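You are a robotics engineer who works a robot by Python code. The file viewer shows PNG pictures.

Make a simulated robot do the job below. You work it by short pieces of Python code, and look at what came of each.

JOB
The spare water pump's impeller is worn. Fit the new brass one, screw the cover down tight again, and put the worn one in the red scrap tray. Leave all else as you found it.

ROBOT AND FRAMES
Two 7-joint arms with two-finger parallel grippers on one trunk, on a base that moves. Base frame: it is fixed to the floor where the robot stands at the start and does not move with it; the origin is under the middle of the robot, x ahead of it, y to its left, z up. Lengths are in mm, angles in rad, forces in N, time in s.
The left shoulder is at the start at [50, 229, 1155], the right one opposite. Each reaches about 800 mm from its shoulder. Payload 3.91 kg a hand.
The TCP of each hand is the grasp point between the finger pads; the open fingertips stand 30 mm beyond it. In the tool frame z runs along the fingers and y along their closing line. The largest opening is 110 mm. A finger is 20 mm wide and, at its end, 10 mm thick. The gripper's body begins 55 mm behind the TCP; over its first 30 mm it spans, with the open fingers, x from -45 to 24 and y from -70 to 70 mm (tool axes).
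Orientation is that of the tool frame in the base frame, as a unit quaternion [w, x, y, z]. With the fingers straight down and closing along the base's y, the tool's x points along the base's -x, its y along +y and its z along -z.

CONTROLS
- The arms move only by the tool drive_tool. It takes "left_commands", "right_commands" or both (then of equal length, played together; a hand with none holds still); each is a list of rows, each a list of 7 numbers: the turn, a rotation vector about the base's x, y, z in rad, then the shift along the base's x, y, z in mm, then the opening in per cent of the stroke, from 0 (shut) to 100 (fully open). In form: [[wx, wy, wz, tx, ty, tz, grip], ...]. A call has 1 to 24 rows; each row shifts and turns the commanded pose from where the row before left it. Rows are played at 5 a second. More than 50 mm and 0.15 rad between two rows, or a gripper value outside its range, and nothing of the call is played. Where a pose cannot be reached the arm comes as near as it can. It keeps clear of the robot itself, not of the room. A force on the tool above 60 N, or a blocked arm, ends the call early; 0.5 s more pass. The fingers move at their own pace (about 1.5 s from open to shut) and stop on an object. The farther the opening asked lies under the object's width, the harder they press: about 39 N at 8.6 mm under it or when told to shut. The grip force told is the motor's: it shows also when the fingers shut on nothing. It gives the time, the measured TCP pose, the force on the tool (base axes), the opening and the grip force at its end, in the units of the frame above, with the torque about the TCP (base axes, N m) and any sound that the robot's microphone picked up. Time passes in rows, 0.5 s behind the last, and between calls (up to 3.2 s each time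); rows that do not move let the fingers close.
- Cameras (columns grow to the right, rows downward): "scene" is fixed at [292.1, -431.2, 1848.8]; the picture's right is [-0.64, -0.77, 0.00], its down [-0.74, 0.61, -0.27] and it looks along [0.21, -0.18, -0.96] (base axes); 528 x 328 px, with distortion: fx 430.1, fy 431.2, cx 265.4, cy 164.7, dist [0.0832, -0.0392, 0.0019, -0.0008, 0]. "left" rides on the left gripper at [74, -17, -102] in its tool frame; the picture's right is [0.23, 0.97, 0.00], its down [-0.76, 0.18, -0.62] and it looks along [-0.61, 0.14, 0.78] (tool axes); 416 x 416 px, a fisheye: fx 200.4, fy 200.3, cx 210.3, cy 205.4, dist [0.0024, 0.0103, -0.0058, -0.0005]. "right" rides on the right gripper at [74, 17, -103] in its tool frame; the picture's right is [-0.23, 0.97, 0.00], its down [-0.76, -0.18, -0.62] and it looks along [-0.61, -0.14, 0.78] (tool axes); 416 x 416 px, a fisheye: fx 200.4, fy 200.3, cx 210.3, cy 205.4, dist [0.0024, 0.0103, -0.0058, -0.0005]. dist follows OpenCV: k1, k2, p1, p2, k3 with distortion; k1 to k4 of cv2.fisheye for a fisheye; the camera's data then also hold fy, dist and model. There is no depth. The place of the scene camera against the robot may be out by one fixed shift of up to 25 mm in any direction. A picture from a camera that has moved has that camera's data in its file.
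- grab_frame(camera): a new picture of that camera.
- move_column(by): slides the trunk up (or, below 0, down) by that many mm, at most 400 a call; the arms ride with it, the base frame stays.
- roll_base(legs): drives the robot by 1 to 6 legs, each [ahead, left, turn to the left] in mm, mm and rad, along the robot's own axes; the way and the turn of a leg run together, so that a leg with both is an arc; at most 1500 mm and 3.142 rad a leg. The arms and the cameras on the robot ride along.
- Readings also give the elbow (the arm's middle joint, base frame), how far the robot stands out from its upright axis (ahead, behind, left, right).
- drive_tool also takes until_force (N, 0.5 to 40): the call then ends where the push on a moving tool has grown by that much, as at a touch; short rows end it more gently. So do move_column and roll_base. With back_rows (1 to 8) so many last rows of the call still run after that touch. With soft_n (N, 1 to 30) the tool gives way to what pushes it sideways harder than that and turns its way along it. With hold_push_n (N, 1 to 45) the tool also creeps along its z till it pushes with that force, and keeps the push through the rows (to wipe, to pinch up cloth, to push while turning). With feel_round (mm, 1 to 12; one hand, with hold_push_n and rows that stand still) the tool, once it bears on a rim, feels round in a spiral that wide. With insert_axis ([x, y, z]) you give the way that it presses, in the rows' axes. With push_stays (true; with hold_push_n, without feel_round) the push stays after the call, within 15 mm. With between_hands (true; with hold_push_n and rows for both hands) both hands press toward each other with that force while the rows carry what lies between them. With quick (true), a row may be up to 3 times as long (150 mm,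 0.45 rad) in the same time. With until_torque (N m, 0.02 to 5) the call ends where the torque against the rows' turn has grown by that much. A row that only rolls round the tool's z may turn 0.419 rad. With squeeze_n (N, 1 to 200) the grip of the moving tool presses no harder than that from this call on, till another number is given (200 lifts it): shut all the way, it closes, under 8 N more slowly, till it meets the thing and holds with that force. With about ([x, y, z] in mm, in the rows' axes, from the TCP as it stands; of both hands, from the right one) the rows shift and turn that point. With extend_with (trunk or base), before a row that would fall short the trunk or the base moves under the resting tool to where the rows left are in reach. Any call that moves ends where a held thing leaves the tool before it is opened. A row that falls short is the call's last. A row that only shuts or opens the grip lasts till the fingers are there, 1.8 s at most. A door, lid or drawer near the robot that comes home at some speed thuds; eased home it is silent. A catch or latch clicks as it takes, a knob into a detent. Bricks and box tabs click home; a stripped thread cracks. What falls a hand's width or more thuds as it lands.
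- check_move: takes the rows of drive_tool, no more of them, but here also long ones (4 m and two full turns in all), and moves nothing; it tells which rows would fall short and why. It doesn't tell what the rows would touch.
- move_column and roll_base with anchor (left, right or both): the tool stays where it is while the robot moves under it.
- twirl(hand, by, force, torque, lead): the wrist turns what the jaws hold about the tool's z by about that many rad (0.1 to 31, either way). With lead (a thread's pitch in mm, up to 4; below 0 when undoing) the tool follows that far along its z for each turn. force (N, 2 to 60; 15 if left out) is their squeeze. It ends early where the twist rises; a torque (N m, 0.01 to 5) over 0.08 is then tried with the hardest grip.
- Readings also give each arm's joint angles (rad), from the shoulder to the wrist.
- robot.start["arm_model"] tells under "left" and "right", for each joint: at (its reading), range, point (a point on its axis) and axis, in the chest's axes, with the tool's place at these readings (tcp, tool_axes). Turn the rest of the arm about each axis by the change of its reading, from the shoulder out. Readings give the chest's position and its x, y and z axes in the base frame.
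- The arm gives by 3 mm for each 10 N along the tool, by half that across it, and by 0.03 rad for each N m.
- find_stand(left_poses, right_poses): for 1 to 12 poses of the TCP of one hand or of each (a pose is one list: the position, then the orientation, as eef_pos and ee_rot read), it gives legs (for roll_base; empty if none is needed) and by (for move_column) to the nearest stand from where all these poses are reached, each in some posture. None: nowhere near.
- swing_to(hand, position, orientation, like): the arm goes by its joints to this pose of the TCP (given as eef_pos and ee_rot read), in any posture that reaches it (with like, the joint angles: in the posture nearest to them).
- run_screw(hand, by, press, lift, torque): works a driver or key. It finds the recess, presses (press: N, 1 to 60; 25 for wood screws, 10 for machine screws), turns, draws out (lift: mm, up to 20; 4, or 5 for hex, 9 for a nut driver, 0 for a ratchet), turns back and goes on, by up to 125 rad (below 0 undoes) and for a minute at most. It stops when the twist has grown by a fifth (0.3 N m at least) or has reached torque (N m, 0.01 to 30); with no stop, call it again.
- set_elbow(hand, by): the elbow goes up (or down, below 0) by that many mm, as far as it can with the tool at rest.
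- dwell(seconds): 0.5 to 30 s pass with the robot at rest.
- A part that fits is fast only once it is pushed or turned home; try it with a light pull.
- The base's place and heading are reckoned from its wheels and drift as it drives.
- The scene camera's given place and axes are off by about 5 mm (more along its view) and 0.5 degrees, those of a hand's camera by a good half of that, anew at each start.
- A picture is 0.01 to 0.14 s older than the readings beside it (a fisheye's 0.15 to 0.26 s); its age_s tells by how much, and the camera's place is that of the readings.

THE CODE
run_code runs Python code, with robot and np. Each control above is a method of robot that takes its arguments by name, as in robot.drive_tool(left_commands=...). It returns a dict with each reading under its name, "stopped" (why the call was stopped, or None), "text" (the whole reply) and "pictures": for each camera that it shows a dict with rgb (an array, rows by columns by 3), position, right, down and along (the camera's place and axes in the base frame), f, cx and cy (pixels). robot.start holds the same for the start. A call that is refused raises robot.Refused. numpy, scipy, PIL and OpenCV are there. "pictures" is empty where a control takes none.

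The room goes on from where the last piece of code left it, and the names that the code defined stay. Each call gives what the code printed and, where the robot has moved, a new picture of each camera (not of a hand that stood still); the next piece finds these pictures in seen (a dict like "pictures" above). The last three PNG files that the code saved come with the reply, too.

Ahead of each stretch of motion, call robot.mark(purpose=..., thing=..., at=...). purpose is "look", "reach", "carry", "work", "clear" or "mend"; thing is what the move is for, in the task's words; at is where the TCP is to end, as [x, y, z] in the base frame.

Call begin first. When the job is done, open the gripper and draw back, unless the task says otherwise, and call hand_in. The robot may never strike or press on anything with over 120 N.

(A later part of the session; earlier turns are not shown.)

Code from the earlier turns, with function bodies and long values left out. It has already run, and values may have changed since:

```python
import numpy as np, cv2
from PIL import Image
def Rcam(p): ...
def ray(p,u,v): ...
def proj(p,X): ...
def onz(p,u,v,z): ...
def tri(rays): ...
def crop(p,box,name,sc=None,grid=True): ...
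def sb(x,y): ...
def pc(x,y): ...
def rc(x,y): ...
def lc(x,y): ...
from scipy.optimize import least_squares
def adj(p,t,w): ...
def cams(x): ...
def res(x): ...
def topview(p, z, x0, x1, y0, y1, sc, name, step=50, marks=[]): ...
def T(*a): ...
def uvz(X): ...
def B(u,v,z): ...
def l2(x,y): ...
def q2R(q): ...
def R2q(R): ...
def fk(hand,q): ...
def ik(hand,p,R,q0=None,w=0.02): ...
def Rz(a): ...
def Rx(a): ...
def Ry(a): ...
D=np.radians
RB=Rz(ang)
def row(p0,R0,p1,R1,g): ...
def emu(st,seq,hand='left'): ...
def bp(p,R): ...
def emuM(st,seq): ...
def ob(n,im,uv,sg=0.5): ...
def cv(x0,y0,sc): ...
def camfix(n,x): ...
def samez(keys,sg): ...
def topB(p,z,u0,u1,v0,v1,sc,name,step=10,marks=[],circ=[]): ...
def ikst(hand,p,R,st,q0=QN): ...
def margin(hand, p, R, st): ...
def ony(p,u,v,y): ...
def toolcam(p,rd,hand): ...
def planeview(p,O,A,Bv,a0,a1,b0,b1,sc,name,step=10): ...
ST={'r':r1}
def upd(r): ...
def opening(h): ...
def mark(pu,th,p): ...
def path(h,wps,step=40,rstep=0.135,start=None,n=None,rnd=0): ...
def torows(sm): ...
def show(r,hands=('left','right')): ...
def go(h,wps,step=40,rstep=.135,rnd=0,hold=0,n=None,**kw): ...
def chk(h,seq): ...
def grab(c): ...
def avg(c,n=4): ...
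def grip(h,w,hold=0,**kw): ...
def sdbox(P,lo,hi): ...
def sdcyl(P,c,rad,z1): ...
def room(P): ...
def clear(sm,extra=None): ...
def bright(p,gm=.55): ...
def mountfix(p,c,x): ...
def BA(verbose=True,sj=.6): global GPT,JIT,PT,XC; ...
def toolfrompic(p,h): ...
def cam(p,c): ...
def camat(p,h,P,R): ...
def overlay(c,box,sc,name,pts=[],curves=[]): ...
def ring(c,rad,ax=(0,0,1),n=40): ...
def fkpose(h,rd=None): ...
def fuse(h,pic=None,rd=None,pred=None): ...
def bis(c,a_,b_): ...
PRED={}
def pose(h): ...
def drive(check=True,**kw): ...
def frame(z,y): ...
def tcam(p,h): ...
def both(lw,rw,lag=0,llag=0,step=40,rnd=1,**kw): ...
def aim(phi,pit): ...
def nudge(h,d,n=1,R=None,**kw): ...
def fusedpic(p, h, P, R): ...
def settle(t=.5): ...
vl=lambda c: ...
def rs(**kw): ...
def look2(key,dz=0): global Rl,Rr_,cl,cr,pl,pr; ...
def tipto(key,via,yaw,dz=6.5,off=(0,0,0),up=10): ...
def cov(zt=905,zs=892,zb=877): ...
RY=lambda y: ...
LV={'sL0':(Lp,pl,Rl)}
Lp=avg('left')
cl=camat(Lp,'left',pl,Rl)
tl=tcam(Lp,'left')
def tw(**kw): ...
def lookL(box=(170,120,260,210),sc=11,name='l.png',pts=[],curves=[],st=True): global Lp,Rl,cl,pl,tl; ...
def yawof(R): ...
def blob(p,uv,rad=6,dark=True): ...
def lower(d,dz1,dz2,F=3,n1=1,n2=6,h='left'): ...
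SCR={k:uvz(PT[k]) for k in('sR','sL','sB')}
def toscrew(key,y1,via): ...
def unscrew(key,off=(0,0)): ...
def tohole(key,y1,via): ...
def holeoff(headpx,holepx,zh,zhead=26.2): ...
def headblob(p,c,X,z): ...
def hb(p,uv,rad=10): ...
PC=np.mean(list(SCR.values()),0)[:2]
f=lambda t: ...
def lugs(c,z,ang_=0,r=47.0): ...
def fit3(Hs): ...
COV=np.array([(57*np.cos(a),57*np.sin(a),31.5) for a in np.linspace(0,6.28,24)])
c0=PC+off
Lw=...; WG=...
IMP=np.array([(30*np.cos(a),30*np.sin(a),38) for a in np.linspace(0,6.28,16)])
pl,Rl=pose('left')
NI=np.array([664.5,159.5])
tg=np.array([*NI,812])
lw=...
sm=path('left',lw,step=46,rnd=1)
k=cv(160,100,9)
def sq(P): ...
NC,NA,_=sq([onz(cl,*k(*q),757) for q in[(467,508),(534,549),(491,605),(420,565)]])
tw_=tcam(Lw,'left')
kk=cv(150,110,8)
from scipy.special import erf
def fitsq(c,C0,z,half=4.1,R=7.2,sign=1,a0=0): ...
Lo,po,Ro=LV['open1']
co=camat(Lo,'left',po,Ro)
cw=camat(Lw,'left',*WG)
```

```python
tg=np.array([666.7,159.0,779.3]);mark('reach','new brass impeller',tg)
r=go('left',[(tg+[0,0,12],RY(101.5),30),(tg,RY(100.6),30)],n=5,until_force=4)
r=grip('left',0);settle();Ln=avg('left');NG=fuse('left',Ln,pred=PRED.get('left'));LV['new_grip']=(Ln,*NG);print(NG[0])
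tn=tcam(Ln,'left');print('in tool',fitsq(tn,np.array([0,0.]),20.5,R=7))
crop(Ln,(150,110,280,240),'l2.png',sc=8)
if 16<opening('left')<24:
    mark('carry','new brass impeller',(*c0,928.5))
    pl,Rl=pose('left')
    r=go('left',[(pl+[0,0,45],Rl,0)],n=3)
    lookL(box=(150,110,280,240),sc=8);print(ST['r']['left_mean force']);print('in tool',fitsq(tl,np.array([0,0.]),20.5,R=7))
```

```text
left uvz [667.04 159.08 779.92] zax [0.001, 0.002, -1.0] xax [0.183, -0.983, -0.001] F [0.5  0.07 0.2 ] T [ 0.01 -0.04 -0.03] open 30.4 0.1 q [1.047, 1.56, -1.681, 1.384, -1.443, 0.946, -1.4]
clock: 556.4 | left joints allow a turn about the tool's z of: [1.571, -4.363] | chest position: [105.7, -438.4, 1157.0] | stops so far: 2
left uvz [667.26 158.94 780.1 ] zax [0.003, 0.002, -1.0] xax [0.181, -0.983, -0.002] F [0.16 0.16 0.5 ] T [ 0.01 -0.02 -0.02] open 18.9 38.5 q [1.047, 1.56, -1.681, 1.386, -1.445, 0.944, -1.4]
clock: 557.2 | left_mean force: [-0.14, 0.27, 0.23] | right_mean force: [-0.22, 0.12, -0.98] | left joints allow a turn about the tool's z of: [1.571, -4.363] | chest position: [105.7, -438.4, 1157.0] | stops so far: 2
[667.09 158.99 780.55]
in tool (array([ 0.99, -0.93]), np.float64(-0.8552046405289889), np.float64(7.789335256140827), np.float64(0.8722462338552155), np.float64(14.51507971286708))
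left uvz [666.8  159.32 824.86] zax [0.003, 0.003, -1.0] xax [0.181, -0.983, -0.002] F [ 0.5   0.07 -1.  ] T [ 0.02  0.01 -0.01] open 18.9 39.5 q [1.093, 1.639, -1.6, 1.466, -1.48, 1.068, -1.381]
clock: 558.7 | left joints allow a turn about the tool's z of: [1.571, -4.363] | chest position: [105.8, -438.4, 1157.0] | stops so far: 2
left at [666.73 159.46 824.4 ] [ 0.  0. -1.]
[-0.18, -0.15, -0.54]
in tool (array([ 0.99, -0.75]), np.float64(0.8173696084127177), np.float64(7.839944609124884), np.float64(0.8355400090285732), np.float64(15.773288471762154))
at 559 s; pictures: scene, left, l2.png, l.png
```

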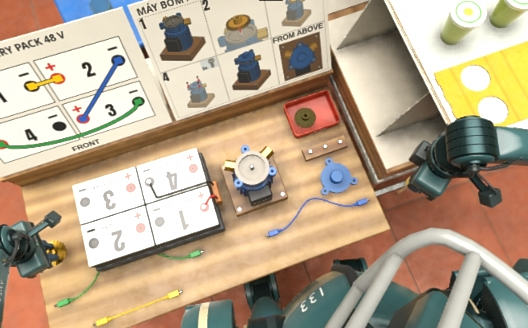

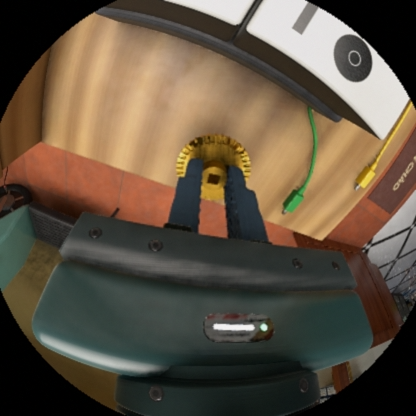

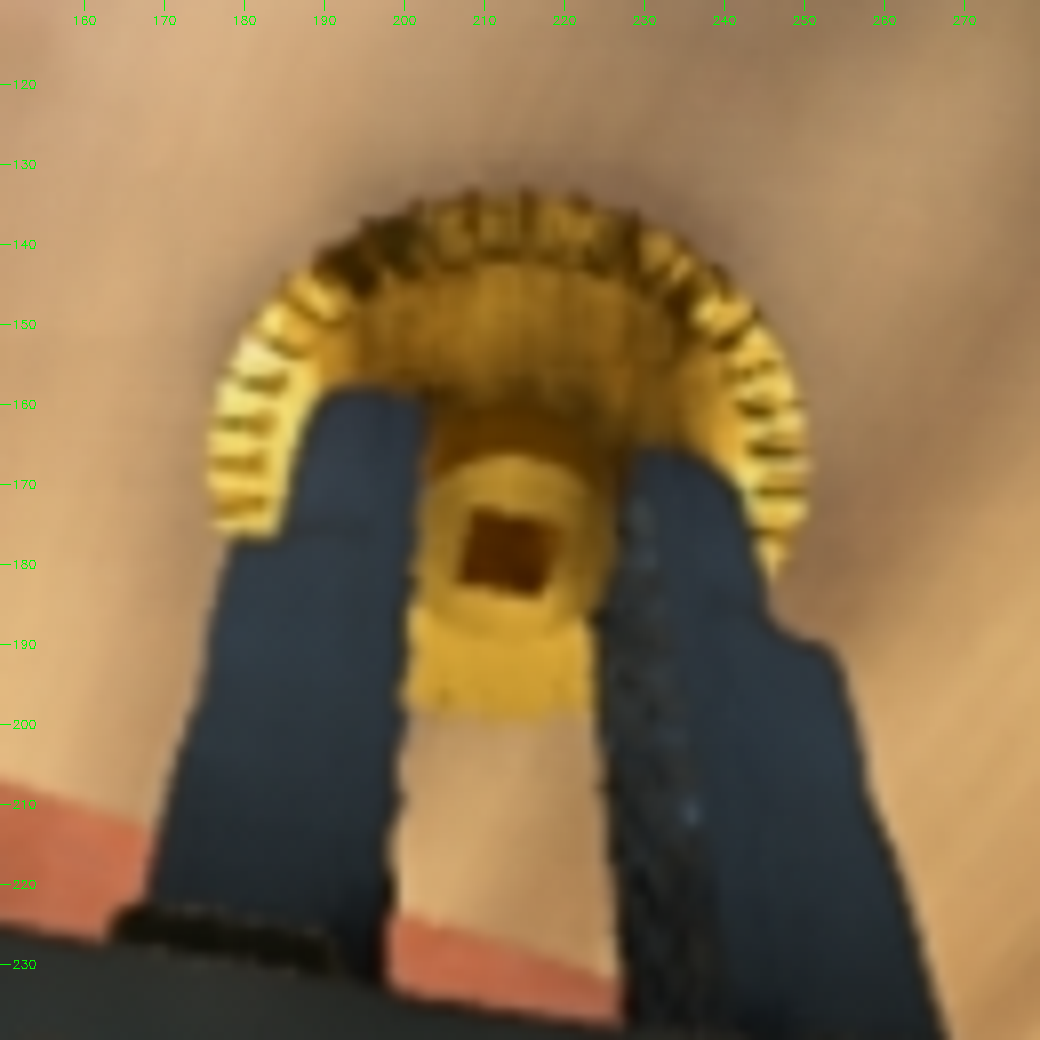

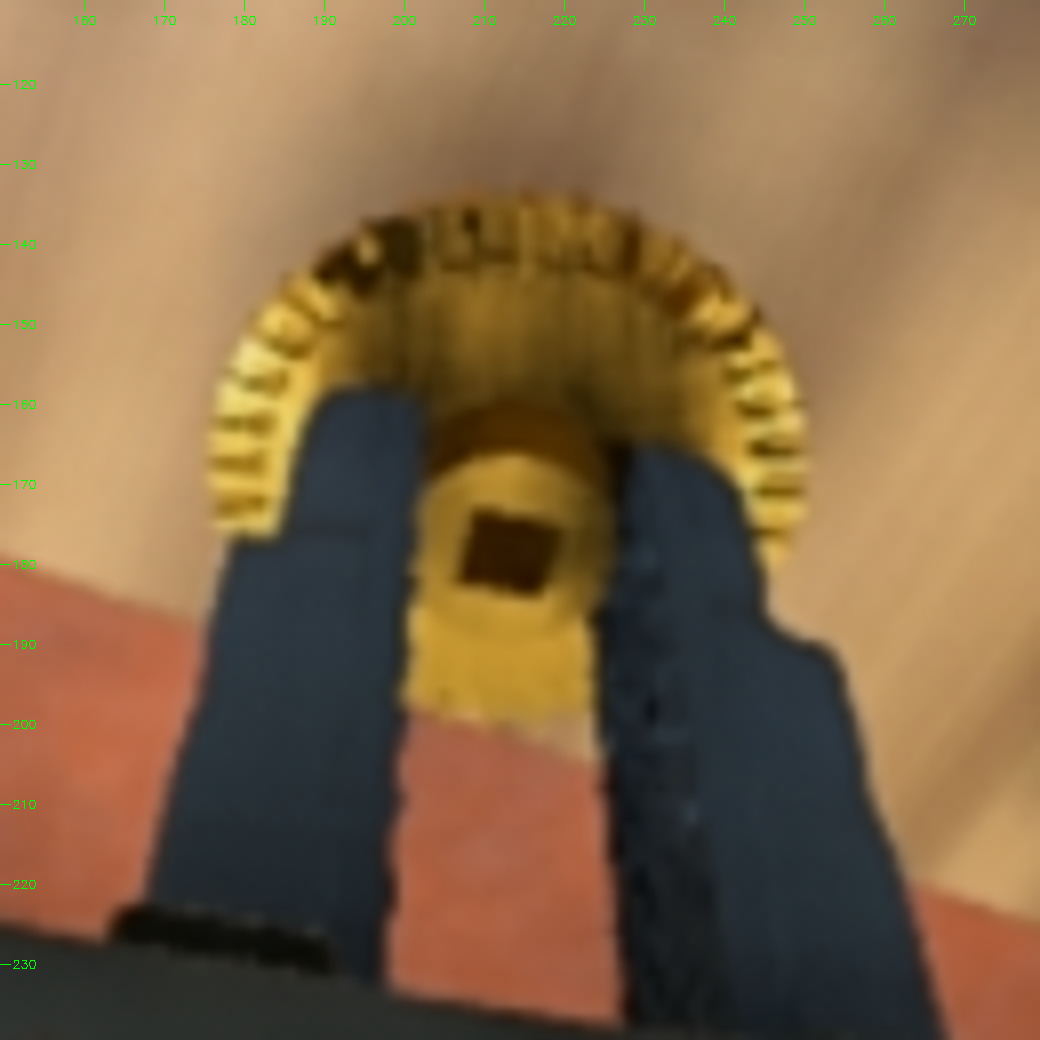

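```python
pl,Rl=pose('left');SH=np.array([671.5,-345.6]);RI=RY(89.6);BORE=np.array([.5,-.6,0])
tg=np.array([*SH,956])-RI@BORE
lw=[(pl+[0,-12,70],Rl,0),((668,20,940),RY(97),0),((671,-230,975),RY(91),0),(tg+[0,0,14],RI,0),(tg,RI,0)]
sm=path('left',lw,step=44,rnd=1);print(len(sm),clear(sm,IMP+[0,0,2]))
r=go('left',lw,step=44,rnd=1)
lookL(box=(140,90,290,230),sc=7,pts=[(X[0]-.3,X[1]+.85,897) for X in SCR.values()],curves=[ring((*SH,897),40,n=90),ring((*SH,897),31,n=90)])
```

```text
16 {('hand', 'table'): (np.float64(53.4), 0), ('load', 'table'): (np.float64(43.3), 0), ('load', 'bat'): (np.float64(26.2), 3), ('hand', 'bat'): (np.float64(44.0), 3), ('load', 'pump'): (np.float64(2.2), 14), ('load', 'port'): (np.float64(23.0), 15), ('hand', 'pump'): (np.float64(1.0), 15), ('hand', 'port'): (np.float64(33.0), 15)}
left uvz [ 668.77 -344.92  955.66] zax [-0.001, -0.003, -1.0] xax [-0.005, -1.0, 0.003] F [ 0.17 -0.47 -1.4 ] T [-0.02 -0.02  0.01] open 18.9 38.8 q [1.438, 0.651, -1.44, 1.953, -1.649, 1.651, -0.08]
clock: 562.7 | left joints allow a turn about the tool's z of: [2.793, -3.142] | chest position: [104.1, -438.3, 1153.8] | stops so far: 2
left at [ 668.78 -344.53  955.93] [-0. -0. -1.]
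at 563 s; pictures: scene, left, l.png
```

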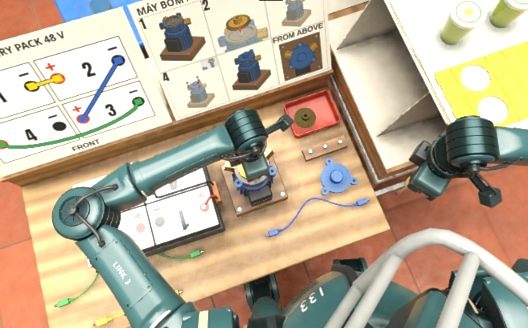

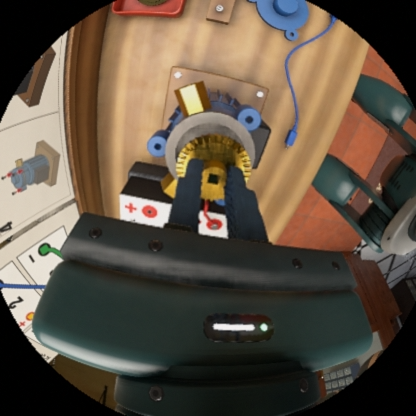

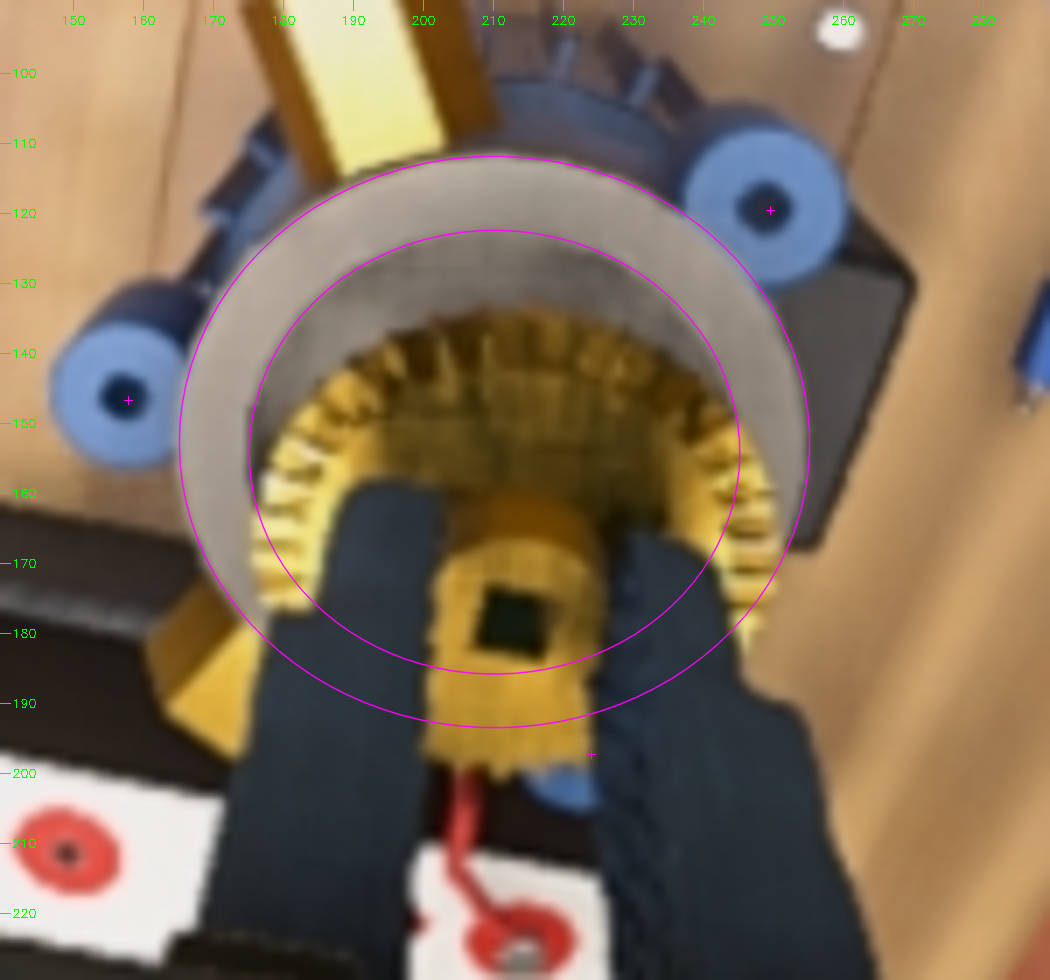

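```python
k=cv(140,90,7)
lg={'sB':onz(cl,*k(124,397),897),'sR':onz(cl,*k(765,208),897)};off=np.mean([lg[n][:2]-SCR[n][:2] for n in lg],0);d=PC+off-(pl+Rl@np.array([.5,-.6,39]))[:2];print(off,d)
mark('work','new brass impeller',(*(pl[:2]+d),929))
r=lower(d,4,26,F=4,n2=8)
lookL(box=(150,110,280,240),sc=8);print(ST['r']['left_mean force'])
```

```text
[0.3  0.64] [ 2.64 -0.67]
left uvz [ 671.27 -345.42  930.57] zax [-0.001, -0.004, -1.0] xax [-0.005, -1.0, 0.004] F [-0.7   0.18  0.6 ] T [-0.03 -0.02 -0.02] open 18.9 39.0 q [1.395, 0.648, -1.47, 1.934, -1.703, 1.611, -0.096]
clock: 565.5 | left joints allow a turn about the tool's z of: [2.793, -3.142] | chest position: [104.0, -438.4, 1153.8] | stops so far: 2 | stopped in row 9 (left hand): the force on the tool changed by as much as was asked; the commanded pose now lies on the row's line, as far along as the tool got
left at [ 671.48 -345.58  931.21] [-0. -0. -1.]
[-0.24, 0.13, -0.25]
at 566 s; pictures: scene, left, l.png
```

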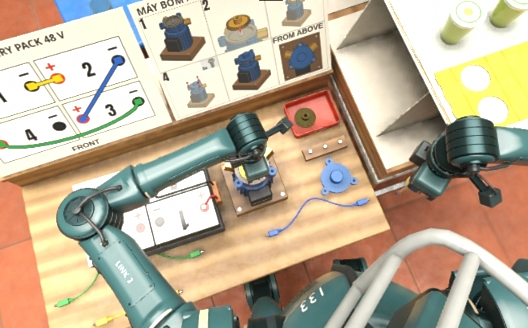

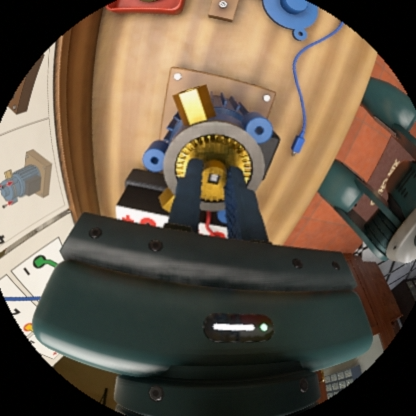

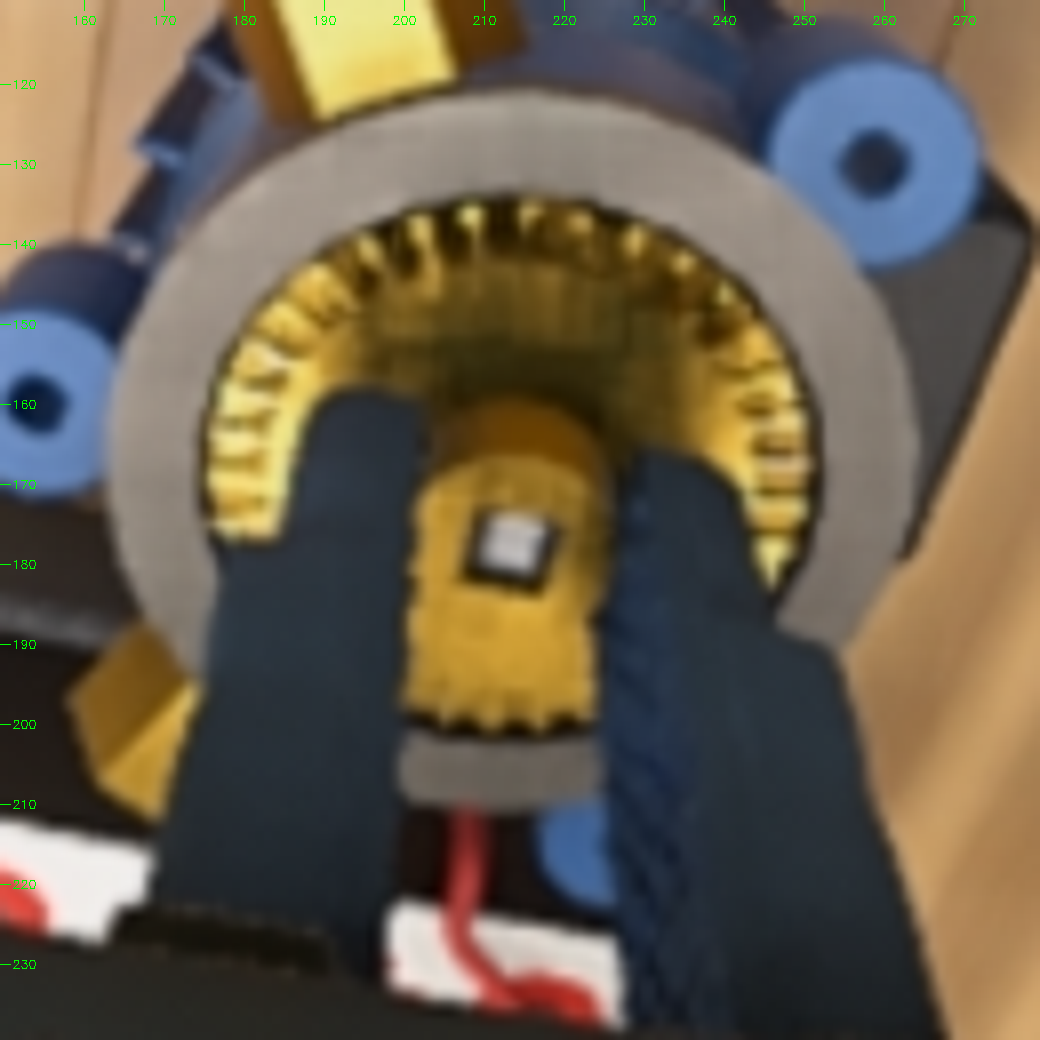

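```python
z0=pl[2]
r=drive(left=[[0,0,0,0,0,-1.5,0]]*4,until_force=10)
lookL(box=(150,110,280,240),sc=8);print(ST['r']['left_mean force'],pl[2]-z0)
```

```text
left uvz [ 671.4  -346.11  930.94] zax [-0.002, -0.004, -1.0] xax [-0.005, -1.0, 0.004] F [-2.89  0.67  0.9 ] T [ 0.04 -0.01 -0.02] open 18.9 39.6 q [1.395, 0.644, -1.468, 1.93, -1.702, 1.613, -0.098]
clock: 567.6 | left joints allow a turn about the tool's z of: [2.793, -3.142] | chest position: [103.7, -438.3, 1153.8] | stops so far: 2 | stopped in row 4 (left hand): the force on the tool changed by as much as was asked; the commanded pose now lies on the row's line, as far along as the tool got
left at [ 671.6  -346.07  931.43] [-0. -0. -1.]
[-2.18, 2.06, 0.75] 0.22753036420692752
at 568 s; pictures: scene, l.png
```

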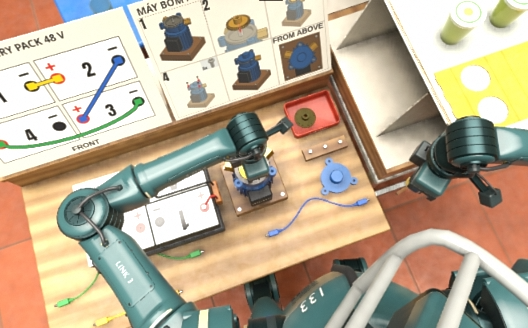

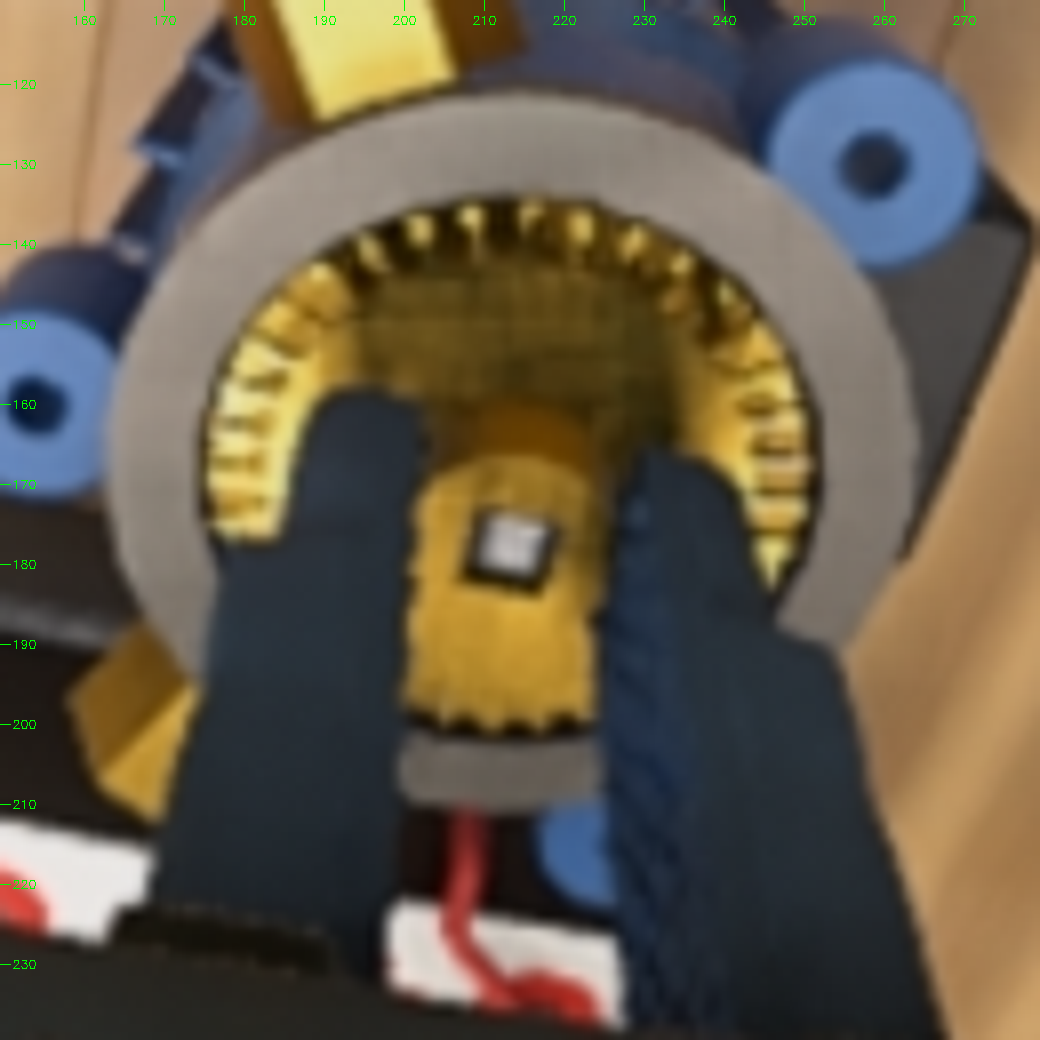

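```python
mark('clear','new brass impeller',pl+[0,0,30]);grip('left',31)
pl,Rl=pose('left');Lq,pq,Rq=LV['cover_table'];tg=np.array([pq[0]-.7,pq[1],800])
lw=[(pl+[0,0,32],Rl,31),((650,-440,968),RY(125),70),((620,-535,905),RY(165),92),(tg+[0,0,35],RY(180),92),(tg,RY(180),92)]
sm=path('left',lw,step=36,rnd=1);print(len(sm),clear(sm[1:]))
mark('reach','pump cover',(tg[0],tg[1],771))
r=go('left',lw,step=36,rnd=1)
lookL(box=(120,80,310,240),sc=6,pts=lugs(tg,748))
Sx=avg('scene');crop(Sx,(210,130,300,220),'s.png')
```

```text
left uvz [ 672.62 -346.28  931.36] zax [-0.002, -0.003, -1.0] xax [-0.005, -1.0, 0.003] F [-0.46  1.   -0.3 ] T [-0.04 -0.01  0.02] open 31.0 0.1 q [1.395, 0.644, -1.468, 1.927, -1.702, 1.613, -0.099]
clock: 568.7 | left_mean force: [-0.77, 0.94, 0.21] | right_mean force: [0.03, -0.01, -0.98] | left joints allow a turn about the tool's z of: [2.793, -3.142] | chest position: [104.0, -438.4, 1153.8] | stops so far: 2
16 {('hand', 'pump'): (np.float64(1.9), 0), ('hand', 'port'): (np.float64(25.2), 0), ('hand', 'box'): (np.float64(46.7), 14), ('hand', 'table'): (np.float64(29.0), 14)}
left uvz [ 611.43 -551.65  798.26] zax [0.0, 0.001, -1.0] xax [1.0, -0.004, 0.0] F [-0.51  0.24 -0.5 ] T [-0.02  0.    0.  ] open 92.0 0.1 q [1.166, -0.045, -1.625, 1.346, -1.96, 1.452, 1.625]
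clock: 572.3 | left joints allow a turn about the tool's z of: [4.538, -1.745] | chest position: [104.0, -438.4, 1153.8] | stops so far: 2
left at [ 611.77 -551.78  798.76] [ 0.  0. -1.]
at 573 s; pictures: scene, left, l.png, s.png
```

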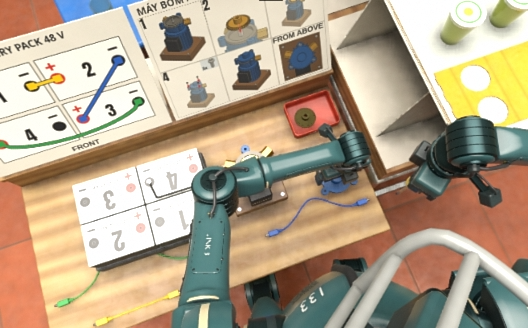

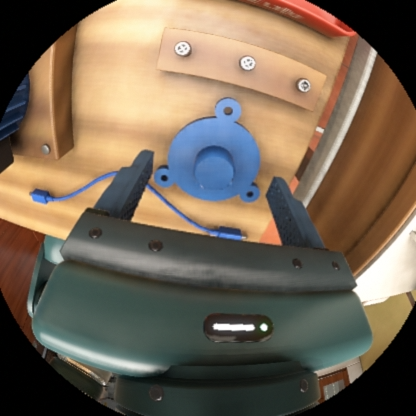

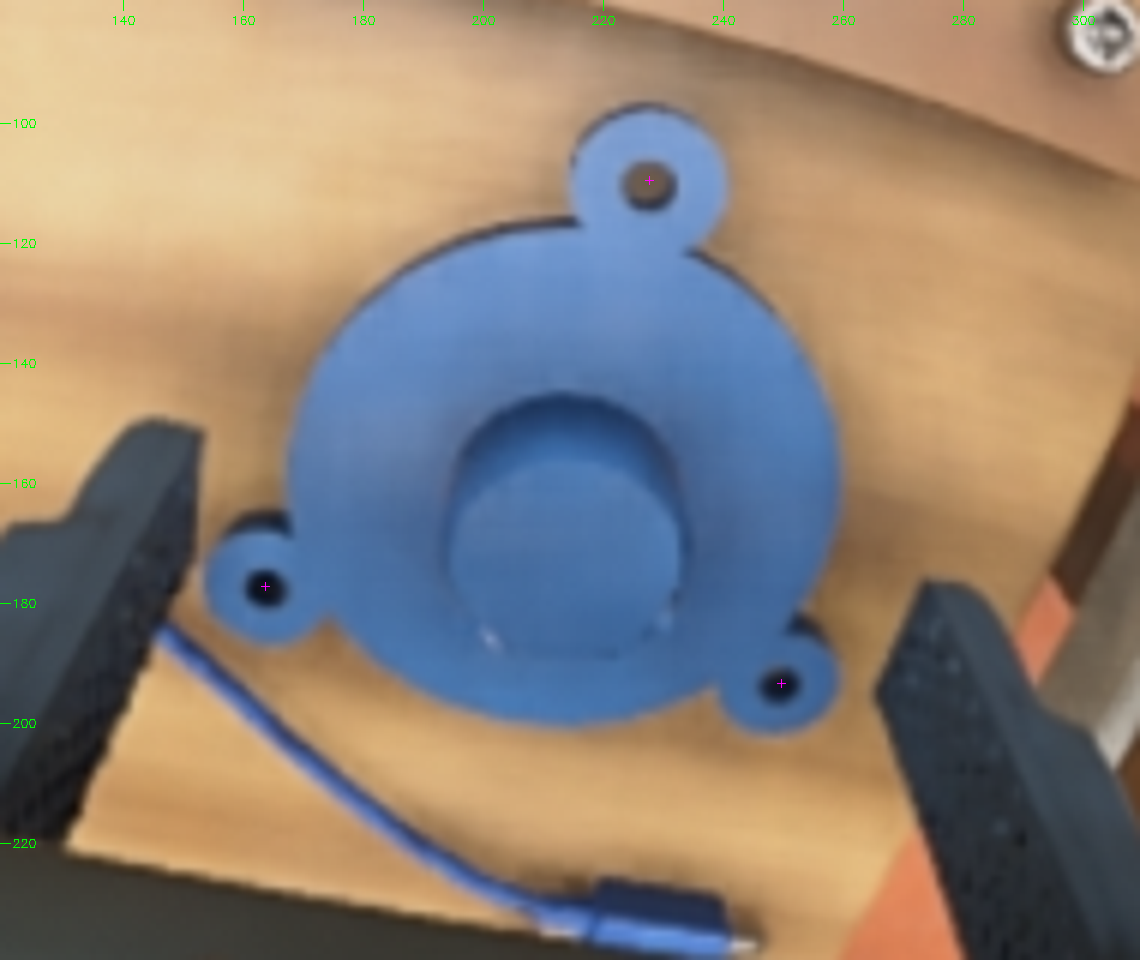

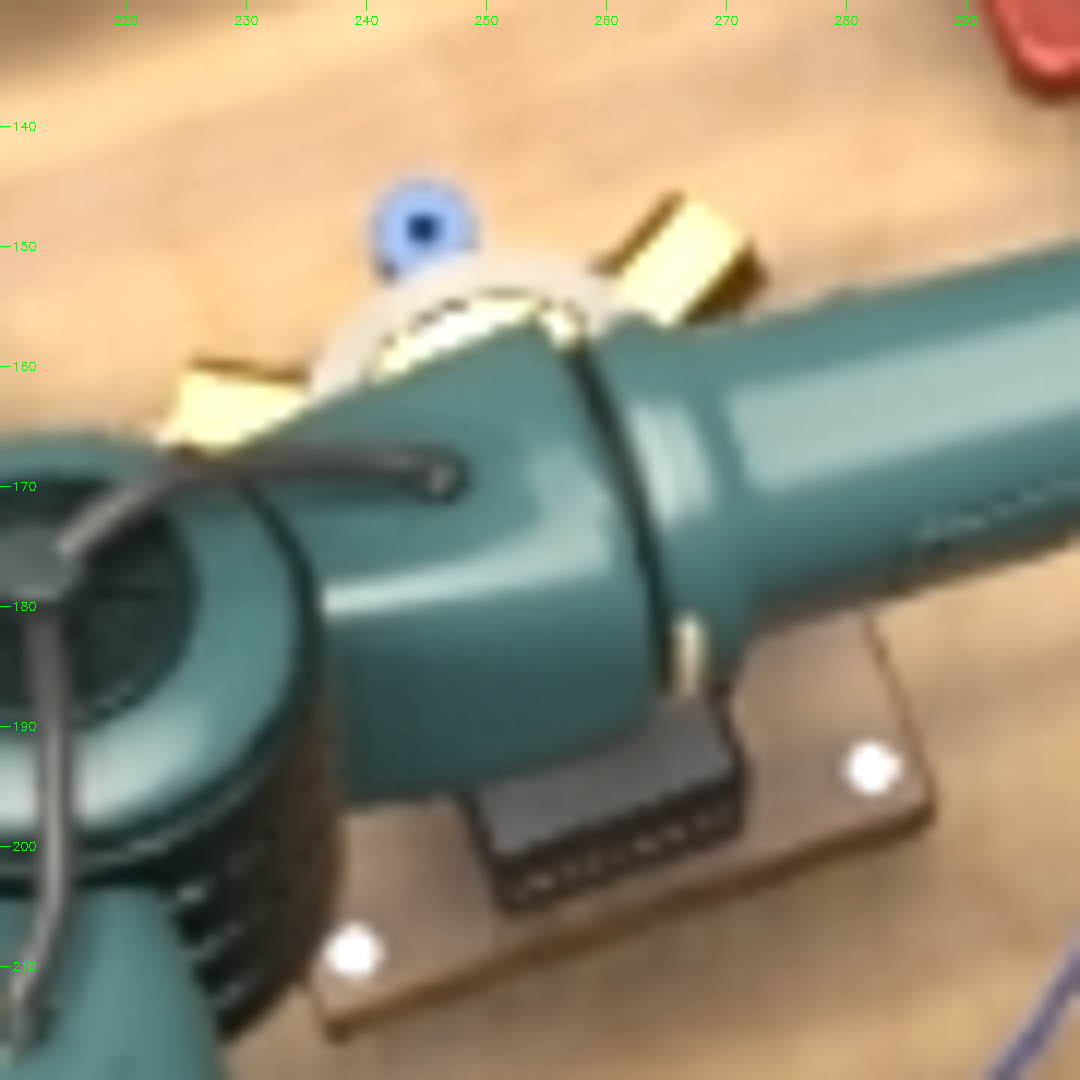

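```python
k=cv(120,80,6);Hs=[onz(cl,*k(*q),748) for q in[(649,185),(266,589),(780,685)]];CC,CA,_=fit3(Hs);print(CC,CA)
LV['block_from_cover2']=(Lp,pl,Rl)
tg=np.array([CC[0]+.7,CC[1],771.6])
r=go('left',[(tg,RY(180+CA),92)],n=4,until_force=4)
r=grip('left',0);settle();Lc2=avg('left');CG2=fuse('left',Lc2,pred=PRED.get('left'));print(CG2[0])
if 77<opening('left')<83:
    pl,Rl=pose('left');PCp=np.array([671.7,-346.0]);tg=np.array([PCp[0]+.7,PCp[1],945]);RC=RY(179.7)
    lw=[(pl+[0,0,40],Rl,0),((618,-540,900),Rl,0),((635,-470,962),RC,0),(tg+[-3,-20,22],RC,0),(tg+[0,0,10],RC,0),(tg,RC,0)]
    sm=path('left',lw,step=28,rnd=1);print(len(sm),clear([(a_,b_,80) for a_,b_,c in sm[1:-3]],COV))
    mark('carry','pump cover',(tg[0],tg[1],928.5))
    r=go('left',lw,step=28,rnd=1)
    lookL(box=(120,70,310,250),sc=6,pts=[(X[0],X[1],897) for X in SCR.values()],curves=[ring((*PCp,897),40,n=90),ring((*SCR['sB'][:2],897),10)])
```

```text
[ 610.67 -552.48  748.  ] 0.019740315077633356
left uvz [ 610.69 -552.09  771.71] zax [0.001, 0.001, -1.0] xax [1.0, 0.004, 0.001] F [-0.07  0.5  -0.2 ] T [ 0.02 -0.03 -0.02] open 92.0 0.1 q [1.126, -0.059, -1.653, 1.293, -1.988, 1.407, 1.614]
clock: 574.3 | left joints allow a turn about the tool's z of: [4.538, -1.745] | chest position: [104.0, -438.4, 1153.8] | stops so far: 2
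left uvz [ 610.49 -552.12  771.72] zax [0.0, 0.001, -1.0] xax [1.0, 0.004, 0.0] F [ 0.55 -0.65 -0.4 ] T [ 0.13 -0.04  0.04] open 79.6 38.1 q [1.126, -0.059, -1.653, 1.293, -1.988, 1.405, 1.613]
clock: 575.3 | left_mean force: [0.02, -0.18, 0.27] | right_mean force: [-0.07, 0.26, -1.13] | left joints allow a turn about the tool's z of: [4.538, -1.745] | chest position: [104.0, -438.4, 1153.8] | stops so far: 2
[ 610.61 -552.4   771.94]
16 {('hand', 'table'): (np.float64(17.1), 0), ('hand', 'box'): (np.float64(52.8), 0), ('load', 'table'): (np.float64(15.6), 0), ('load', 'box'): (np.float64(51.0), 0), ('hand', 'pump'): (np.float64(10.5), 11), ('hand', 'port'): (np.float64(35.2), 8), ('load', 'pump'): (np.float64(9.0), 11), ('load', 'port'): (np.float64(30.1), 7)}
left uvz [ 673.11 -346.49  944.46] zax [-0.005, -0.001, -1.0] xax [1.0, -0.005, -0.005] F [ 0.06  0.13 -4.2 ] T [0.02 0.03 0.  ] open 79.6 39.0 q [1.347, 0.63, -1.367, 1.923, -1.71, 1.698, 1.464]
clock: 579.2 | left joints allow a turn about the tool's z of: [4.363, -1.571] | chest position: [104.3, -438.4, 1153.8] | stops so far: 2
left at [ 673.32 -347.12  945.37] [-0. -0. -1.]
at 580 s; pictures: scene, left, l.png
```

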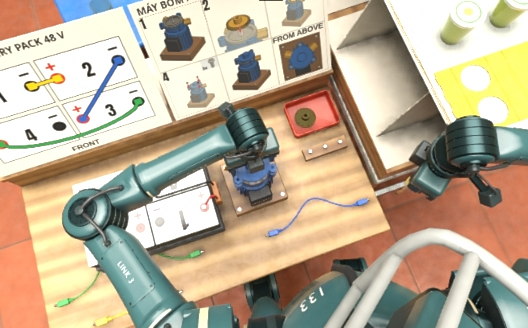

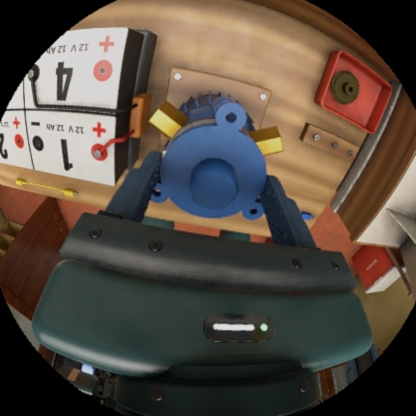

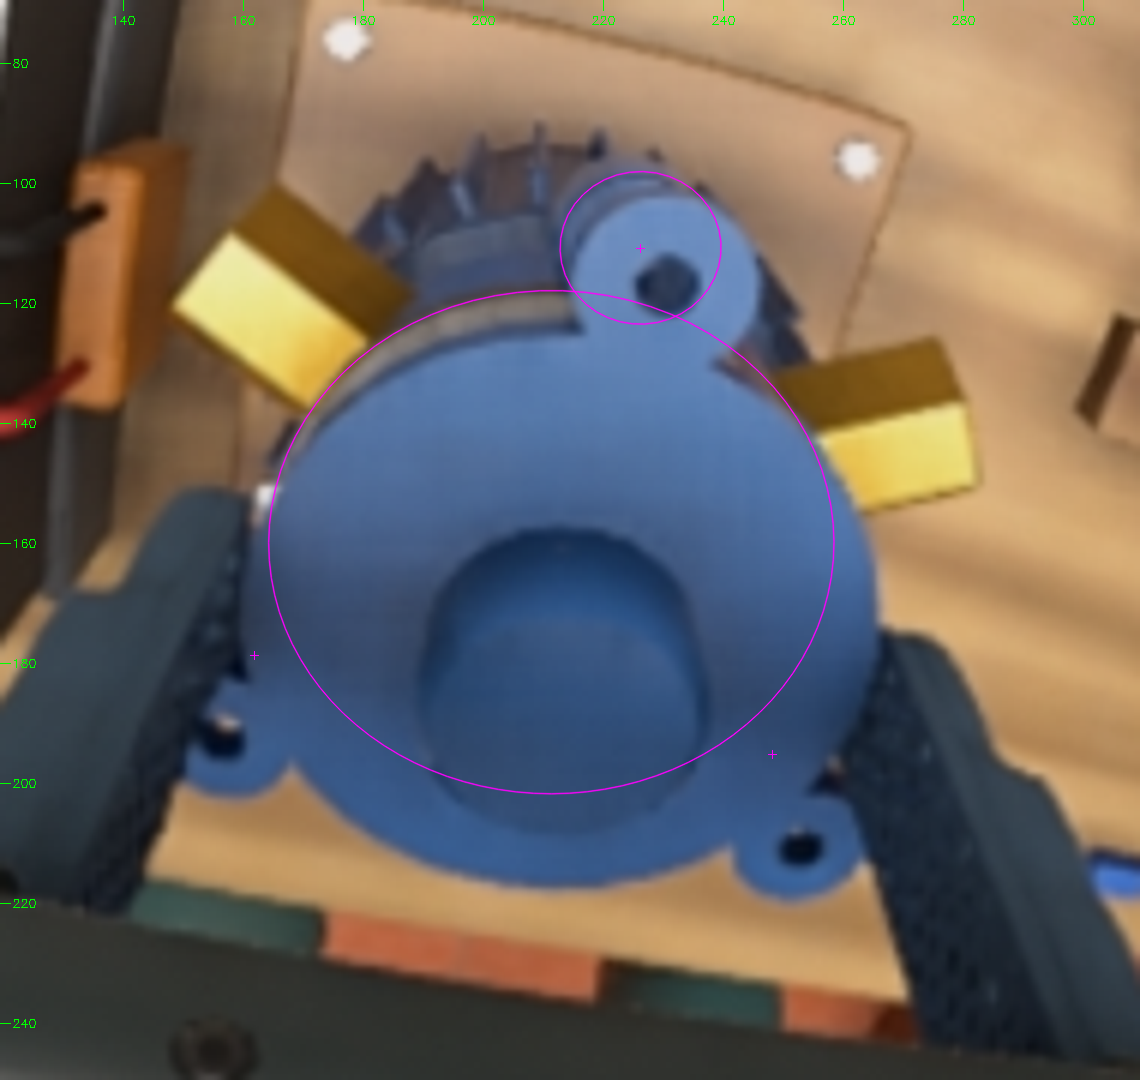

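```python
def rect(c,z,cen,hw,sc=6):
    return topview(c,z,cen[0]-hw,cen[0]+hw,cen[1]-hw,cen[1]+hw,sc,None,0).astype(np.float32)
def shift(cA,cB,z,cen,hw=12,sc=6,mg=4):
    a=rect(cA,z,cen,hw,sc);b=rect(cB,z,cen,hw+mg,sc)
    m=cv2.matchTemplate(b,a,cv2.TM_CCOEFF_NORMED);i,j=np.unravel_index(m.argmax(),m.shape)
    f=lambda l,c_,r_:.5*(l-r_)/(l-2*c_+r_)
    di=f(m[i-1,j],m[i,j],m[i+1,j]);dj=f(m[i,j-1],m[i,j],m[i,j+1])
    return np.array([-(i+di)/sc+mg,-(j+dj)/sc+mg]),float(m.max()),a,b
def holec(c,X,z,rad=5.2,sc=8):
    X=np.array(X[:2],float)
    for it in range(3):
        a=rect(c,z,X,rad+1,sc)[...,2];n=a.shape[0];yy,xx=(np.mgrid[0:n,0:a.shape[1]])/sc-(rad+1);rr=np.hypot(xx,yy)
        bg=np.median(a[(rr>rad-.8)&(rr<rad)]);fg=np.percentile(a[rr<2.5],60);m=np.clip(((bg-a)/(bg-fg)-.3)/.4,0,1)*(rr<rad-.5)
        X=X-np.array([(m*yy).sum(),(m*xx).sum()])/m.sum()
    return X,2*np.sqrt(m.sum()/np.pi)/sc
PORT=[PC+58*np.array([np.cos(a),np.sin(a)]) for a in(D(60),D(-60))]
refL={n:holec(co,SCR[n],897) for n in('sB','sL')};print(refL)
def regist(c):
    ss=[shift(co,c,891,P_,hw=11) for P_ in PORT];print('port shifts',[(x[0],round(x[1],3)) for x in ss])
    Image.fromarray(np.hstack([np.vstack([cv2.resize(x[2],(360,360)),cv2.resize(x[3][24:-24,24:-24],(360,360))]) for x in ss]).astype(np.uint8)).save('t1.png')
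    return np.mean([x[0] for x in ss],0)
sh=regist(cl)
k=cv(120,70,6)
for zt in(23,24):
    zc=pl[2]-zt;Hs=[np.r_[holec(cl,onz(cl,*k(*q),zc),zc)[0],zc] for q in[(668,284),(222,740),(800,847)]];print(zt,Hs,fit3(Hs))
# all three lug holes in the reference frame, via the view with the new impeller
Lq,pq,Rq=LV['cover_top'];cq=camat(Lq,'left',pq,Rq);s2=regist(cq);print([holec(cq,SCR[n],905)[0]-s2 for n in('sB','sL')])
sh=regist(cl)
```

```text
{'sB': (array([ 718.11, -346.02]), np.float32(6.51803)), 'sL': (array([ 648.09, -305.22]), np.float32(6.4339013))}
port shifts [(array([ 0.1 , -0.03]), 0.978), (array([ 0.17, -0.04]), 0.935)]
23 [array([ 720.  , -347.33,  922.37]), array([ 651.59, -304.38,  922.37]), array([ 650.1 , -386.59,  922.37])] (array([ 673.9 , -346.1 ,  922.37]), np.float64(-1.2781878836607232), array([46.12, 47.31, 46.97]))
24 [array([ 719.79, -347.48,  921.37]), array([ 650.82, -304.24,  921.37]), array([ 649.33, -387.06,  921.37])] (array([ 673.31, -346.26,  921.37]), np.float64(-1.2635394818541368), array([46.49, 47.66, 47.33]))
port shifts [(array([ 0.53, -0.17]), 0.991), (array([0.71, 0.34]), 0.988)]
[array([ 718.36, -346.21]), array([ 648.03, -306.19])]
port shifts [(array([ 0.1 , -0.03]), 0.978), (array([ 0.17, -0.04]), 0.935)]
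at 580 s; pictures: t1.png
```

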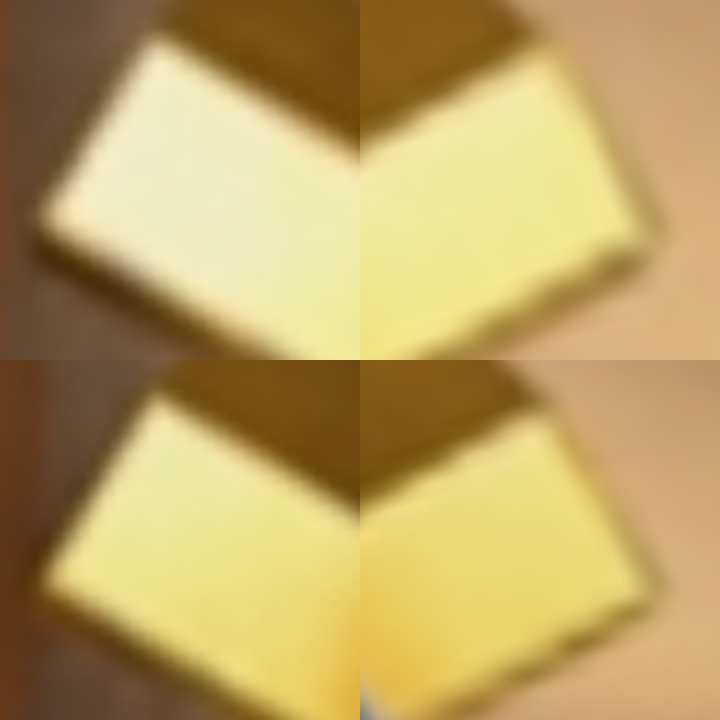

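```python
zc=pl[2]-23.6
Hm=[onz(cl,*k(*q),zc) for q in[(668,285),(222,739),(801,847)]];print(Hm,fit3(Hm))
ims=[]
for H_ in Hm:
    a=topview(cl,zc,H_[0]-13,H_[0]+13,H_[1]-13,H_[1]+13,16,None,0).copy();a=(255*(a/255.)**.7).astype(np.uint8)
    cv2.circle(a,(208,208),160,(255,0,255),1);cv2.circle(a,(208,208),52,(255,0,255),1);ims.append(a[:416,:416])
Image.fromarray(np.hstack(ims)).save('t1.png')
for n in('sB','sR'):
    print(n,holec(cl,Hm[0 if n=='sB' else 2],zc))
Lq=avg('scene')
```

```text
[array([ 720.09, -347.51,  921.77]), array([ 650.92, -306.31,  921.77]), array([ 649.91, -386.72,  921.77])] (array([ 673.64, -346.85,  921.77]), np.float64(-0.765586971717617), array([46.46, 46.47, 46.4 ]))
sB (array([ 719.87, -347.42]), np.float32(6.727772))
sR (array([ 649.64, -386.87]), np.float32(6.2779555))
at 580 s; pictures: t1.png
```

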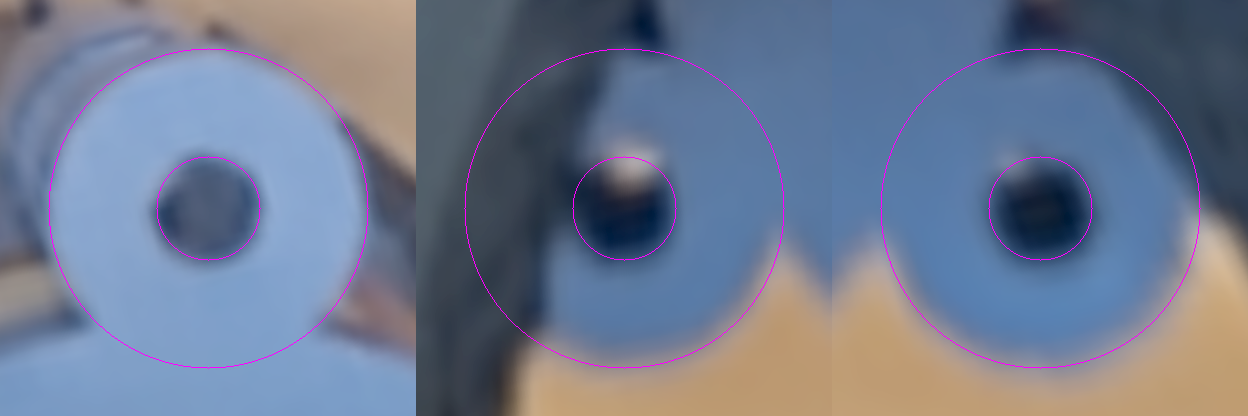

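```python
dd=RB@np.array([-1.65,1.1,0.]);w=RB@np.array([0,-0.003,D(.62)])
rows=[[float(x) for x in list(w)+[dd[0],dd[1],-3,0]]]+[[0,0,0,0,0,-3.2,0]]*5
r=drive(left=rows,until_force=5)
lookL(box=(120,80,310,250),sc=6);sh=regist(cl)
zc=pl[2]-24.8;print(zc)
for q in[(668,285),(801,847)]: print(holec(cl,onz(cl,*k(*q),zc),zc)[0]-sh)
print(onz(cl,*k(222,733),zc)[:2]-sh)
```

```text
left uvz [ 670.89 -346.3   930.22] zax [-0.006, 0.0, -1.0] xax [1.0, 0.006, -0.006] F [-0.17  0.79 -2.  ] T [0.03 0.04 0.  ] open 79.6 38.8 q [1.319, 0.635, -1.382, 1.93, -1.742, 1.676, 1.475]
clock: 581.7 | left joints allow a turn about the tool's z of: [4.363, -1.571] | chest position: [104.1, -438.5, 1153.8] | stops so far: 2 | stopped in row 6 (left hand): the force on the tool changed by as much as was asked; the commanded pose now lies on the row's line, as far along as the tool got
left at [ 670.92 -346.36  929.92] [-0.01  0.   -1.  ]
port shifts [(array([ 0.21, -0.49]), 0.969), (array([0.38, 0.14]), 0.917)]
905.1168076959256
[ 716.86 -346.18]
[ 646.64 -386.52]
[ 647.78 -305.27]
at 582 s; pictures: scene, left, l.png, t1.png
```

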